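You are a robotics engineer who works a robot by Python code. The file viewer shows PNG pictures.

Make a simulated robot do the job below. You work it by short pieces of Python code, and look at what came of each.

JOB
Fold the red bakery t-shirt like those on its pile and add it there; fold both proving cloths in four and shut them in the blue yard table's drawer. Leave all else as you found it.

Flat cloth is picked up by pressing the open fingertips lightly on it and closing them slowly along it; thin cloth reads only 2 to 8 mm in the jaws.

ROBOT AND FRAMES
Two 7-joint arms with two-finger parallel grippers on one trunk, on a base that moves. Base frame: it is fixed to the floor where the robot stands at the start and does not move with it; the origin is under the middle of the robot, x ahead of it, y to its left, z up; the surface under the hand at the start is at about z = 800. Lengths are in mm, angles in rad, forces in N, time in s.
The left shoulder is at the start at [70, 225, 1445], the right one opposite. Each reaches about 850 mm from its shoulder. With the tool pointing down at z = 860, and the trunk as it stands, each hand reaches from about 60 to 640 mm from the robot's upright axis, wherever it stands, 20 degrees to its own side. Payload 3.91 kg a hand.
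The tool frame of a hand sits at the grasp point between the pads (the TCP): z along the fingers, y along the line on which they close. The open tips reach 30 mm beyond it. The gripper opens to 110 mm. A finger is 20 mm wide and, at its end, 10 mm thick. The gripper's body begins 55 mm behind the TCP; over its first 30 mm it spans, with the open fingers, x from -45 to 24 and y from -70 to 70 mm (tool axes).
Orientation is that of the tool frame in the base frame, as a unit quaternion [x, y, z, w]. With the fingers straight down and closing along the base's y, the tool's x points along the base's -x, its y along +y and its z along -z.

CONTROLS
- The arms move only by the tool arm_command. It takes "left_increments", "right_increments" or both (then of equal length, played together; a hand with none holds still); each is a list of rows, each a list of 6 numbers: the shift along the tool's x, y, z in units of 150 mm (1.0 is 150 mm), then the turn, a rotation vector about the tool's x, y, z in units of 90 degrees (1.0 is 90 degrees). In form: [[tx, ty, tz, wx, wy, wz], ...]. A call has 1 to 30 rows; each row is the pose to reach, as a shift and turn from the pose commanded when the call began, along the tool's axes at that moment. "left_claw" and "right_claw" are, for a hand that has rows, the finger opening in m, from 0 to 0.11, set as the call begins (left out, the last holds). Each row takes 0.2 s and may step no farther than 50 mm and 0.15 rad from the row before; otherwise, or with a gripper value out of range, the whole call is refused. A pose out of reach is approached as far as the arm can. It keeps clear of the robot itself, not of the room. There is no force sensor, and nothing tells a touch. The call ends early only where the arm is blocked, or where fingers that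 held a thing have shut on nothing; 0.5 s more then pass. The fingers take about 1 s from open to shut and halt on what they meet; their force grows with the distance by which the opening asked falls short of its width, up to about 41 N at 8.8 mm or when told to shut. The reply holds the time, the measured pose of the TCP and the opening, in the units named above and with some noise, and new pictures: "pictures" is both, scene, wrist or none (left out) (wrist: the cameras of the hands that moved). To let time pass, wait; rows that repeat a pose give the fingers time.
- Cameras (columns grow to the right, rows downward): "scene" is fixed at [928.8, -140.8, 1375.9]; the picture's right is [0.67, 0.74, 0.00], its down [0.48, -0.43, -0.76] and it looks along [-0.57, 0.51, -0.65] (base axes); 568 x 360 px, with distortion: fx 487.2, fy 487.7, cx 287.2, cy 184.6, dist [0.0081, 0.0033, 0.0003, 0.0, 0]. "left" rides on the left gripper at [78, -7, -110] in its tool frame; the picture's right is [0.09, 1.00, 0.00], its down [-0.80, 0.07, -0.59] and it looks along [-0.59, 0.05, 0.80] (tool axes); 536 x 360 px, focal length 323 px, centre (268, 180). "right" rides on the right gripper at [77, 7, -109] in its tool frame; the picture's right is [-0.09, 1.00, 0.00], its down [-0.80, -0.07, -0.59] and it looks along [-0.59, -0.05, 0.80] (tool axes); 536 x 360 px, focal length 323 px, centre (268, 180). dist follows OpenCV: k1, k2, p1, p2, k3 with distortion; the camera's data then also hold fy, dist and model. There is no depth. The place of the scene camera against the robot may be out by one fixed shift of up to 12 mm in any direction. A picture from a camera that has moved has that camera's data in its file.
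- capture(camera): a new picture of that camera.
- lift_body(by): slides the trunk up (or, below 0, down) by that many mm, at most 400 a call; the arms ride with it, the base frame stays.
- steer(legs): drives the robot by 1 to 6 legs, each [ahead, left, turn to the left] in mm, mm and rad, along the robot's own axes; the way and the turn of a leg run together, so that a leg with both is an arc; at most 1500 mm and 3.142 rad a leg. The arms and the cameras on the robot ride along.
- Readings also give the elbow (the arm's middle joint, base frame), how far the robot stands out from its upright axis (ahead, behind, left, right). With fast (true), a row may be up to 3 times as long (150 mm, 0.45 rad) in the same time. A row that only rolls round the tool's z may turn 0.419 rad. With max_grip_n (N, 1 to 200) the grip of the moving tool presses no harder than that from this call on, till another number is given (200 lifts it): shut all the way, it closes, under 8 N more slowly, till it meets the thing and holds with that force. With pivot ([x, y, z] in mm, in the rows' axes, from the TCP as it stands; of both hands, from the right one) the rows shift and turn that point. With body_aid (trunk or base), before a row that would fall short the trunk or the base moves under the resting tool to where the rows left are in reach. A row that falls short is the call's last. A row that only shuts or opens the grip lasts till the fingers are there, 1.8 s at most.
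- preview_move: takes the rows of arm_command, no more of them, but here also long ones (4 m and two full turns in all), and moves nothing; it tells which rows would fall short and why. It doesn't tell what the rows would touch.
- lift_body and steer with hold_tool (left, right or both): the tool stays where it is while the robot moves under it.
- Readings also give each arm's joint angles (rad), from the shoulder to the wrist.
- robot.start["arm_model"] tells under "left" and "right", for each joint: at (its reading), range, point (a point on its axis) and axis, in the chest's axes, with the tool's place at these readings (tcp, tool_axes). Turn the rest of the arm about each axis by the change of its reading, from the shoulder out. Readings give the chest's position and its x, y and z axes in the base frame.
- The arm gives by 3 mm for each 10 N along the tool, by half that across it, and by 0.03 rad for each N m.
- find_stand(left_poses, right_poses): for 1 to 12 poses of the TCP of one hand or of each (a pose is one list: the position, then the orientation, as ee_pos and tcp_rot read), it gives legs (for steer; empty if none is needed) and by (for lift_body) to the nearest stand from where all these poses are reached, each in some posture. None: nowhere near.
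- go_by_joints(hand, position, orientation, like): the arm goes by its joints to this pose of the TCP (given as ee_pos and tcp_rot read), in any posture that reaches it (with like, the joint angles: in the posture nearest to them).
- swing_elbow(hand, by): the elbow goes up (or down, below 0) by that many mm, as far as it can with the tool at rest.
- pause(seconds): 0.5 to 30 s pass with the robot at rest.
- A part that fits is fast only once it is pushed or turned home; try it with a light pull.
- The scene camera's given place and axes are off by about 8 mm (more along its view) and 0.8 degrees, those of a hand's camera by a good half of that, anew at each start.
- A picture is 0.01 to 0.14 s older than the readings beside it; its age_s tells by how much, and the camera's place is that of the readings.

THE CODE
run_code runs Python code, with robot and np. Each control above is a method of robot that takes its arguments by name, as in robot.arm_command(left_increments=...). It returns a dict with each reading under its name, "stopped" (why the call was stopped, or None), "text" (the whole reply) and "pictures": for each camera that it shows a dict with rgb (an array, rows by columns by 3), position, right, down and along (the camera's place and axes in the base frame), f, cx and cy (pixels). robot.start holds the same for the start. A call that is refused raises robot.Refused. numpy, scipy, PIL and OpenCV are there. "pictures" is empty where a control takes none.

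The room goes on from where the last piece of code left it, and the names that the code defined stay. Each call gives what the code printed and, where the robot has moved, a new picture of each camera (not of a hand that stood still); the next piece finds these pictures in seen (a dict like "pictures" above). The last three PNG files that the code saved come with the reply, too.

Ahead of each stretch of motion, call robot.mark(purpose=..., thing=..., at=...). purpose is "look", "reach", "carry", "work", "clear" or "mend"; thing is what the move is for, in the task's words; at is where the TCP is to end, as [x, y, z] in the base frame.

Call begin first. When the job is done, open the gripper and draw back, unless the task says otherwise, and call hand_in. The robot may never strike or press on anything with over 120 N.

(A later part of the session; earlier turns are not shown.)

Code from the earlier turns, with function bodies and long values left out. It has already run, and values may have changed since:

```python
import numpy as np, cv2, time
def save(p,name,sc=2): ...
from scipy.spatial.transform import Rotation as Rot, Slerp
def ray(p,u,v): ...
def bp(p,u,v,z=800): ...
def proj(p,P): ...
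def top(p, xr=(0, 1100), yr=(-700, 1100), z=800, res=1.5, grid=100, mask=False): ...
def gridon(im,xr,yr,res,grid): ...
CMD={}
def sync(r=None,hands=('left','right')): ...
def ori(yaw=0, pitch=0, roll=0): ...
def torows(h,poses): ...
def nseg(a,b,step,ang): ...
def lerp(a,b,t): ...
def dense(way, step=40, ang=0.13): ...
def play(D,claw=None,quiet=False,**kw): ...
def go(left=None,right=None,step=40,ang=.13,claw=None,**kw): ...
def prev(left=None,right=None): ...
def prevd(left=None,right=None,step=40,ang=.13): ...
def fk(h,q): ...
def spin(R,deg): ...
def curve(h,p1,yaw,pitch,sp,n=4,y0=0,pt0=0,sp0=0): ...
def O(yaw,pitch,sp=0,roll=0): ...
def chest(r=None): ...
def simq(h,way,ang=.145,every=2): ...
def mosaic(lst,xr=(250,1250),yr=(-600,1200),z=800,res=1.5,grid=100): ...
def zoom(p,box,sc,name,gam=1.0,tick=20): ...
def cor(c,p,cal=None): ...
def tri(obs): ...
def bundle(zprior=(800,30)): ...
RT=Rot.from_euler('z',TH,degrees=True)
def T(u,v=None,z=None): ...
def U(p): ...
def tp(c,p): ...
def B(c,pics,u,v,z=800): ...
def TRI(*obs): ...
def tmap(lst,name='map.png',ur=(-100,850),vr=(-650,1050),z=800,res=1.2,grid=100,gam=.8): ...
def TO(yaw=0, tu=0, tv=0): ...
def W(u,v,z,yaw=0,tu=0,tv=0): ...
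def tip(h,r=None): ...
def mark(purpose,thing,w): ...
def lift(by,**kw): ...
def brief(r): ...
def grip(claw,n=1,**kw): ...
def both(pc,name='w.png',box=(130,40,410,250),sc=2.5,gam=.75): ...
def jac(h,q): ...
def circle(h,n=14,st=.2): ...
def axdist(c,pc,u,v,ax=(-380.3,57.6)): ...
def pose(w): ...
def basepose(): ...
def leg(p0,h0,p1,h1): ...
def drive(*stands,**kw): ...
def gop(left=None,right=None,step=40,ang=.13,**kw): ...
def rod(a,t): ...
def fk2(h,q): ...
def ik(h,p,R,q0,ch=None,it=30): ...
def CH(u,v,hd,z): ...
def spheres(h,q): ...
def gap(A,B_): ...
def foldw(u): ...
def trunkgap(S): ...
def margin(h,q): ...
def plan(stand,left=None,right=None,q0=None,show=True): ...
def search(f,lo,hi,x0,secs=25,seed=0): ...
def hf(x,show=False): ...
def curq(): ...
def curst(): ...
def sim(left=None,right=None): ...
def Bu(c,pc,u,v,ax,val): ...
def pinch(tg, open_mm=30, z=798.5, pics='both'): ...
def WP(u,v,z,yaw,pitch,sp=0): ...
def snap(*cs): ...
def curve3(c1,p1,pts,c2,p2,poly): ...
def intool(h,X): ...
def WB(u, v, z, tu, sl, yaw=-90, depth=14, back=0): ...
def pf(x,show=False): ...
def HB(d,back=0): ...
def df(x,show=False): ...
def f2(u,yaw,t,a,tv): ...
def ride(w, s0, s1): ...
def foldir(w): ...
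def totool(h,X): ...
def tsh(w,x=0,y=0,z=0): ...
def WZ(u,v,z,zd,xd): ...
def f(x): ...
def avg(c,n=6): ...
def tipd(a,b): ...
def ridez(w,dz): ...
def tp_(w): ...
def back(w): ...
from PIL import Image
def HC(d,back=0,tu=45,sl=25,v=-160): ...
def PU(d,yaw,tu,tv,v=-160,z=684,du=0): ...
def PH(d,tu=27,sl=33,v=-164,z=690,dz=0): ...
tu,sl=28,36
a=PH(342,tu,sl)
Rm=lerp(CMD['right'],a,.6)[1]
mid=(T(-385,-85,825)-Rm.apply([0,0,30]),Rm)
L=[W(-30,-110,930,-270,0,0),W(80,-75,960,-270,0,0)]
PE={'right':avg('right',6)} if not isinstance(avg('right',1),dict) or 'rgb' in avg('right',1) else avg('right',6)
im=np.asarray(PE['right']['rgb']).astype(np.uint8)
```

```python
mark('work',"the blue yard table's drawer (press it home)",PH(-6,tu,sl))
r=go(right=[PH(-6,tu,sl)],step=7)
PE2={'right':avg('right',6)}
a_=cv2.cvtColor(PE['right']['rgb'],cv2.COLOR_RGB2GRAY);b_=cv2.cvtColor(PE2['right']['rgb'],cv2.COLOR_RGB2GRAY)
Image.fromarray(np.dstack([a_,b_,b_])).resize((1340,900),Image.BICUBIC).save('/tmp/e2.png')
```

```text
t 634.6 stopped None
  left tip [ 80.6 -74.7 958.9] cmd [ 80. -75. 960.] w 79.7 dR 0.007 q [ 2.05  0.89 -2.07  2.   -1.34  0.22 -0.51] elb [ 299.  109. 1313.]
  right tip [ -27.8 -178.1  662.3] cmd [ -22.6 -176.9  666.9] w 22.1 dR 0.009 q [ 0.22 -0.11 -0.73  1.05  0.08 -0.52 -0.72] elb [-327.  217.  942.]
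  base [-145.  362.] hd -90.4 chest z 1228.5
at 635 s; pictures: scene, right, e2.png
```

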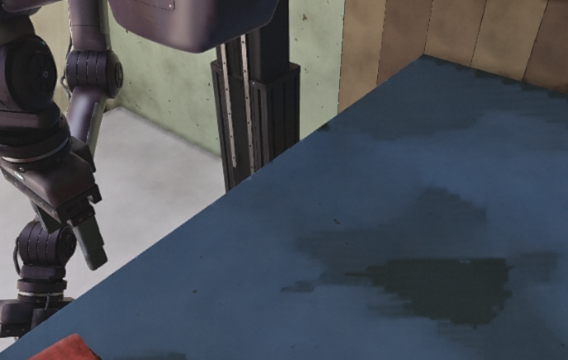

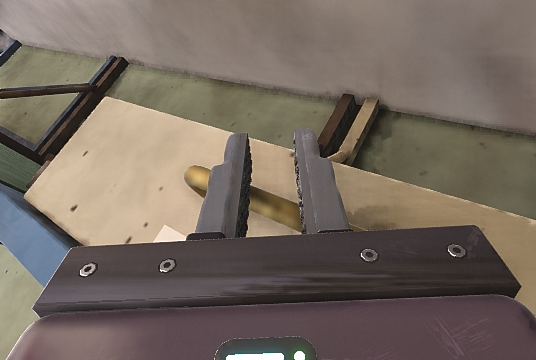

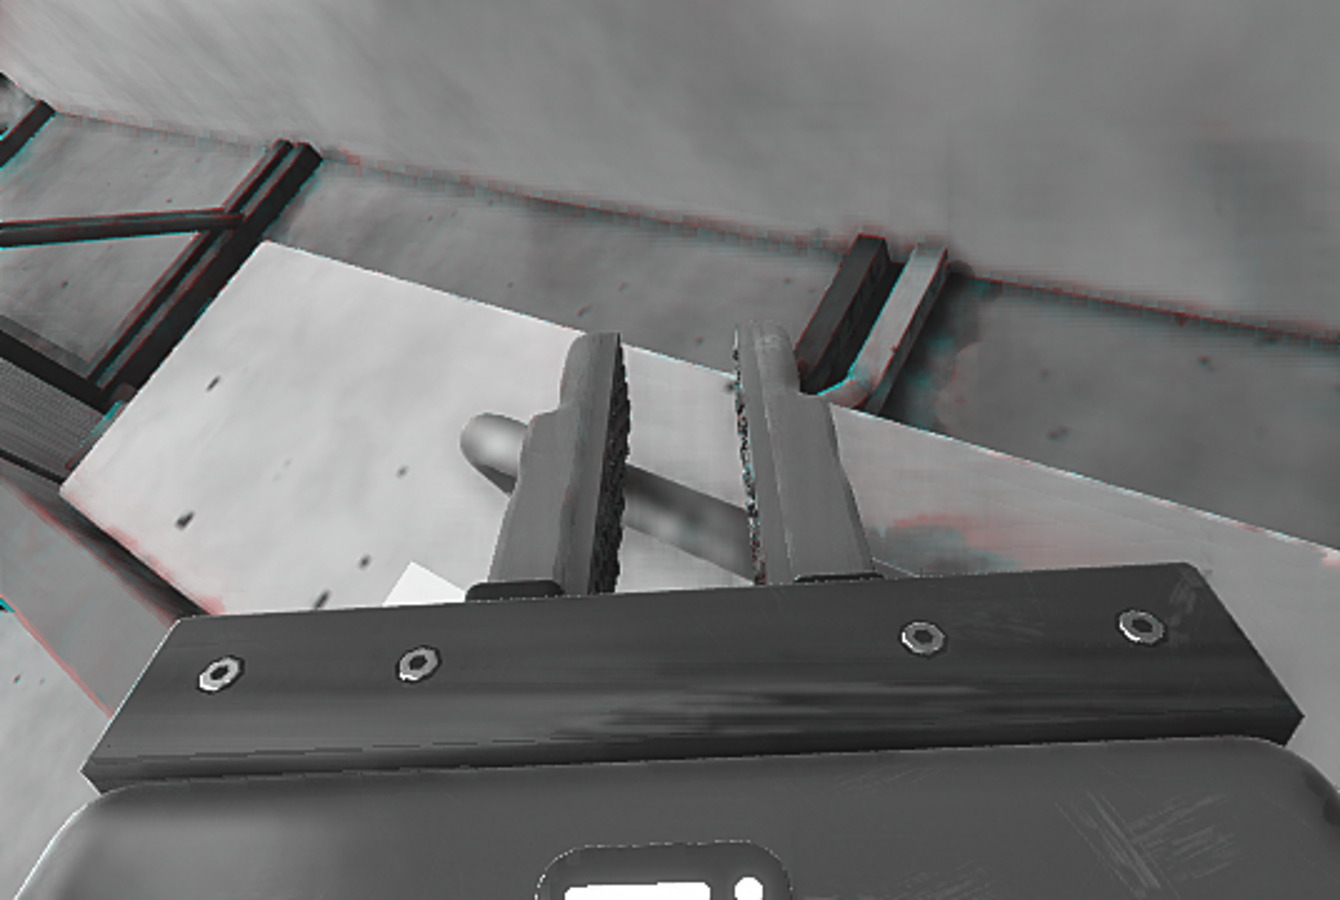

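```python
mark('work',"the blue yard table's drawer (press it home)",PH(-11,tu,sl))
r=go(right=[PH(-11,tu,sl)],step=7)
PE3={'right':avg('right',6)}
a_=cv2.cvtColor(PE2['right']['rgb'],cv2.COLOR_RGB2GRAY);b_=cv2.cvtColor(PE3['right']['rgb'],cv2.COLOR_RGB2GRAY)
Image.fromarray(np.dstack([a_,b_,b_])).resize((1340,900),Image.BICUBIC).save('/tmp/e2.png')
```

```text
t 635.2 stopped None
  left tip [ 78.8 -74.7 959.2] cmd [ 80. -75. 960.] w 79.7 dR 0.007 q [ 2.05  0.89 -2.07  2.   -1.34  0.22 -0.51] elb [ 299.  108. 1313.]
  right tip [ -27.7 -177.9  662.1] cmd [ -17.6 -176.9  666.9] w 21.9 dR 0.009 q [ 0.23 -0.1  -0.76  1.05  0.08 -0.53 -0.69] elb [-330.  212.  942.]
  base [-145.  363.] hd -90.4 chest z 1228.0
at 635 s; pictures: scene, e2.png
```

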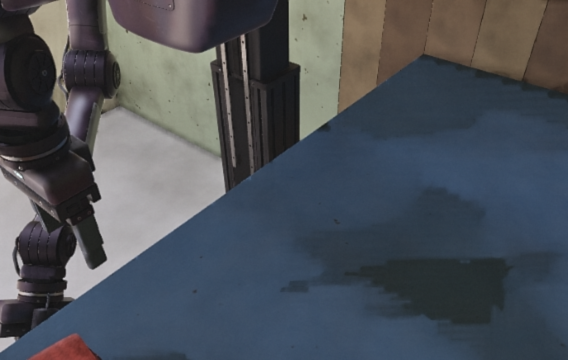

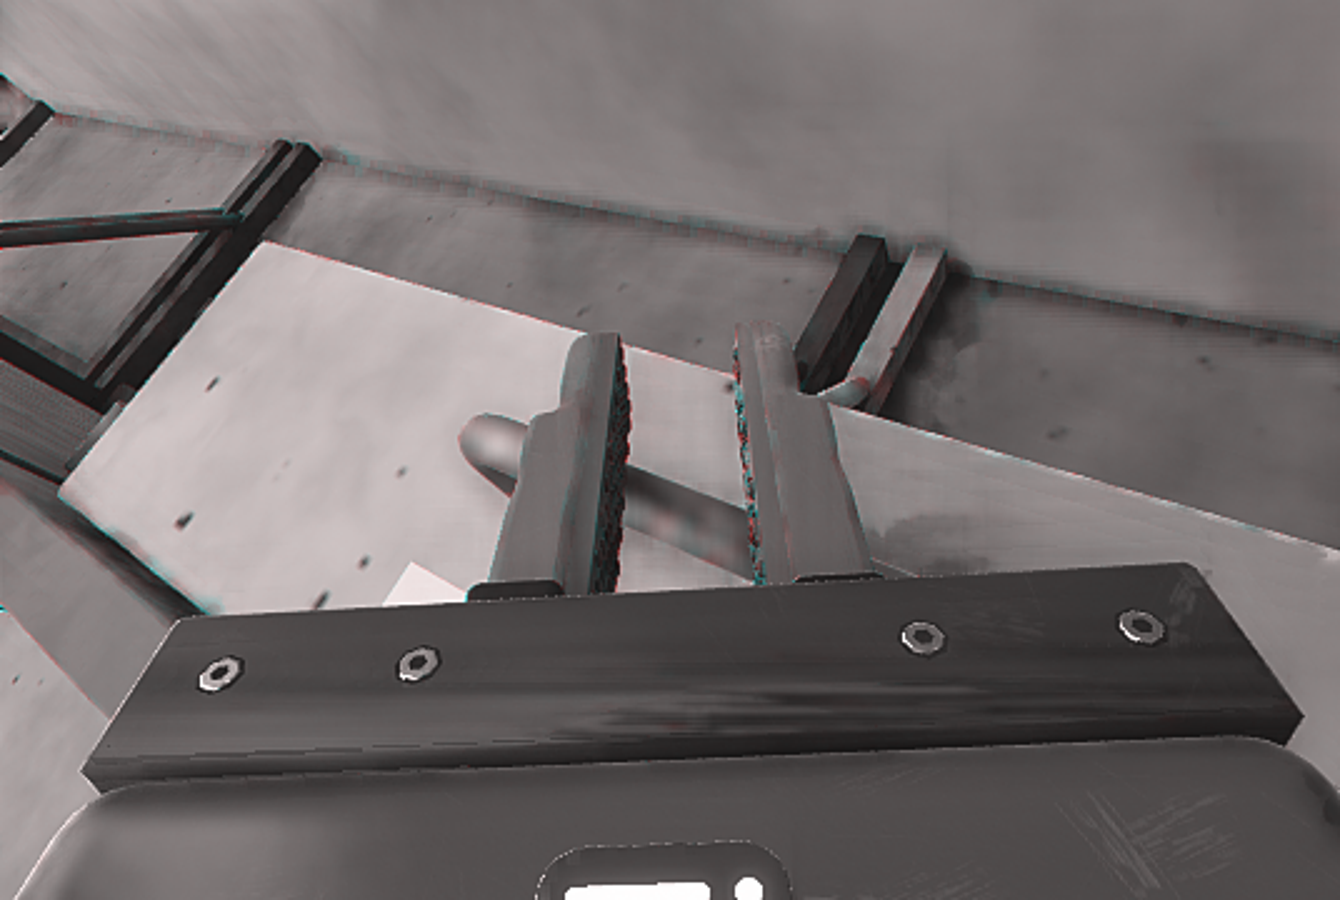

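```python
Re=RT*Rot.from_euler('y',-30,degrees=True)*Rot.from_euler('x',-40,degrees=True)*ori(0)
end=(T(-230,-170,960)-Re.apply([0,0,30]),Re)
path=[PH(50,tu,sl),PH(130,tu,sl,dz=70),end]
q,w=sim(left=[CMD['left']]*3,right=path)
pv=prevd(right=path)
if 'every row' in pv['text']:
    mark('clear',"the blue yard table's drawer",end)
    r=go(right=path,claw={'right':.08})
```

```text
0 l [ 2.   0.9 -2.1  2.  -1.3  0.2 -0.5] e0.00 elb[ 300  110 1310] | r [ 0.2 -0.1 -0.8  1.   0.1 -0.5 -0.7] e0.00 elb[-320  210  950] gap 167 trunk 21 joint 41
1 l [ 2.   0.9 -2.1  2.  -1.3  0.2 -0.5] e0.00 elb[ 300  110 1310] | r [ 0.2  0.  -0.7  1.2 -0.  -0.5 -0.7] e0.00 elb[-370  230  940] gap 216 trunk 49 joint 62
2 l [ 2.   0.9 -2.1  2.  -1.3  0.2 -0.5] e0.00 elb[ 300  110 1310] | r [ 0.1  0.2 -0.5  1.6 -0.3 -0.7 -0.6] e0.00 elb[-420  260  930] gap 229 trunk 61 joint 77
3 l [ 2.   0.9 -2.1  2.  -1.3  0.2 -0.5] e0.00 elb[ 300  110 1310] | r [ 0.2 -0.1  0.1  2.  -1.4 -1.2  0. ] e0.00 elb[-360  230  940] gap 224 trunk 43 joint 50
11 rows: every row is in reach
t 637.9 stopped None
  left tip [ 80.7 -74.5 958.8] cmd [ 80. -75. 960.] w 79.7 dR 0.007 q [ 2.05  0.89 -2.07  1.99 -1.34  0.22 -0.51] elb [ 299.  108. 1313.]
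  right tip [-231.5 -171.3  958.8] cmd [-230. -170.  960.] w 80.5 dR 0.003 q [ 0.17  0.    0.05  2.07 -1.39 -1.13  0.11] elb [-375.  225.  937.]
  base [-145.  362.] hd -90.4 chest z 1228.7
at 638 s; pictures: scene, right
```

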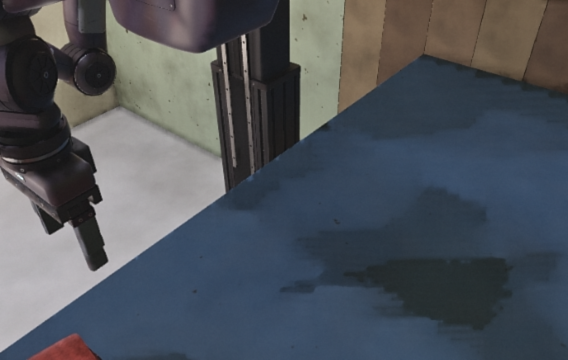

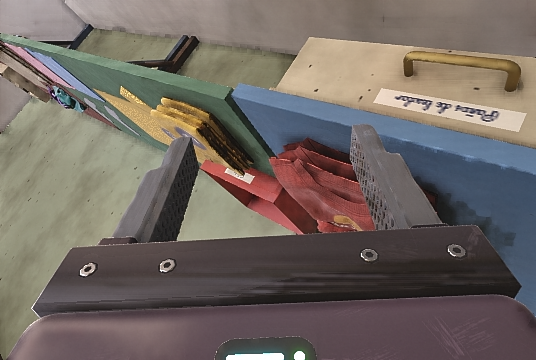

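```python
PF={'right':avg('right',8)}
im=PF['right']['rgb'][0:250][::-1,::-1]
Image.fromarray(np.ascontiguousarray(im)).resize((1608,750),Image.BICUBIC).save('/tmp/f1.png')
print(TRI(('right',PF,309,38),('right',PE3,108,97)))
print(Bu('right',PF,462,59,2,690))
```

```text
(array([  17.9, -424. ,  638.2]), np.float64(0.3))
[ -24.5 -159.1  690. ]
at 638 s; pictures: f1.png
```

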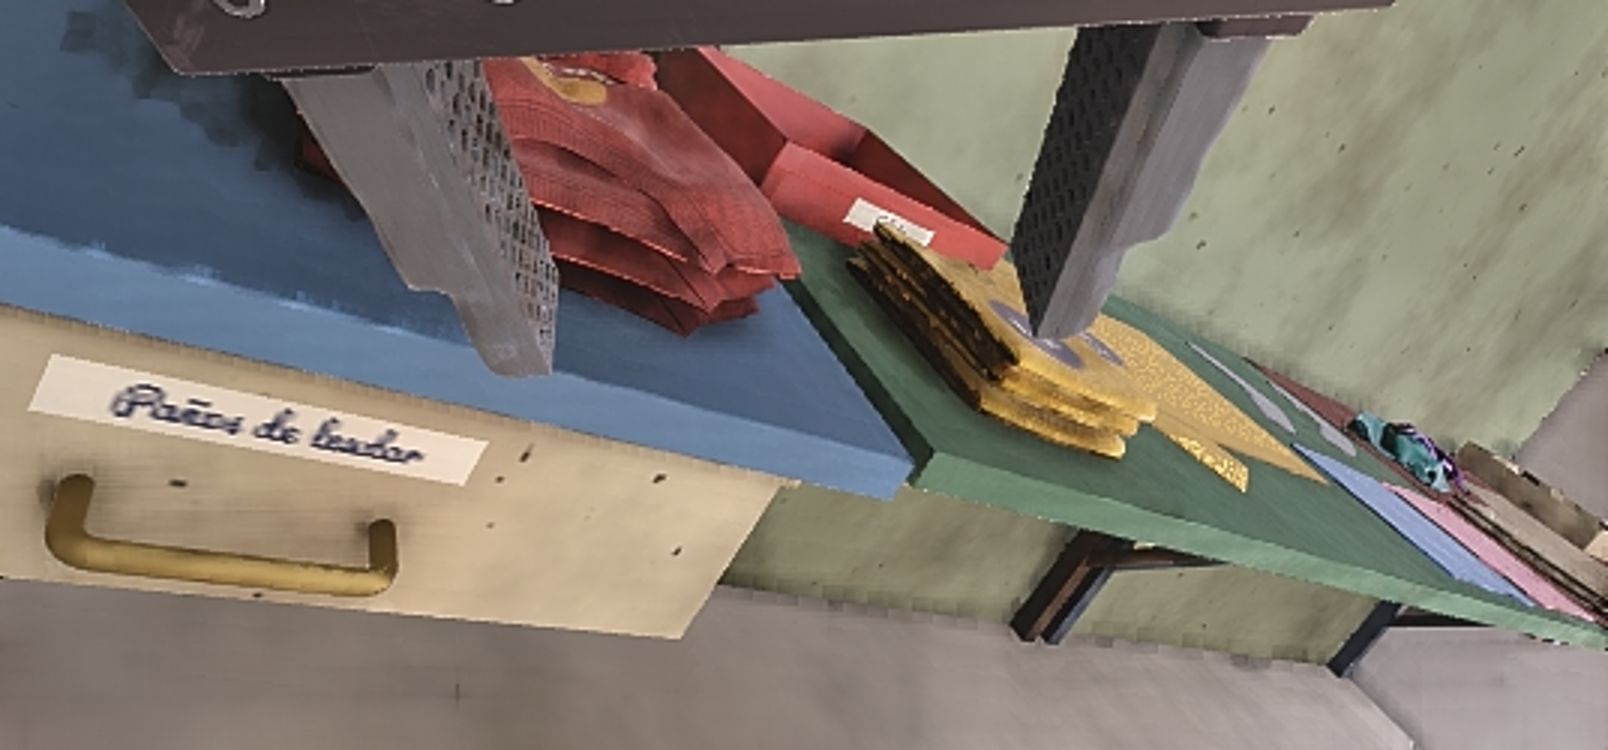

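Request:
hand_in()

```text
Handed in.
```

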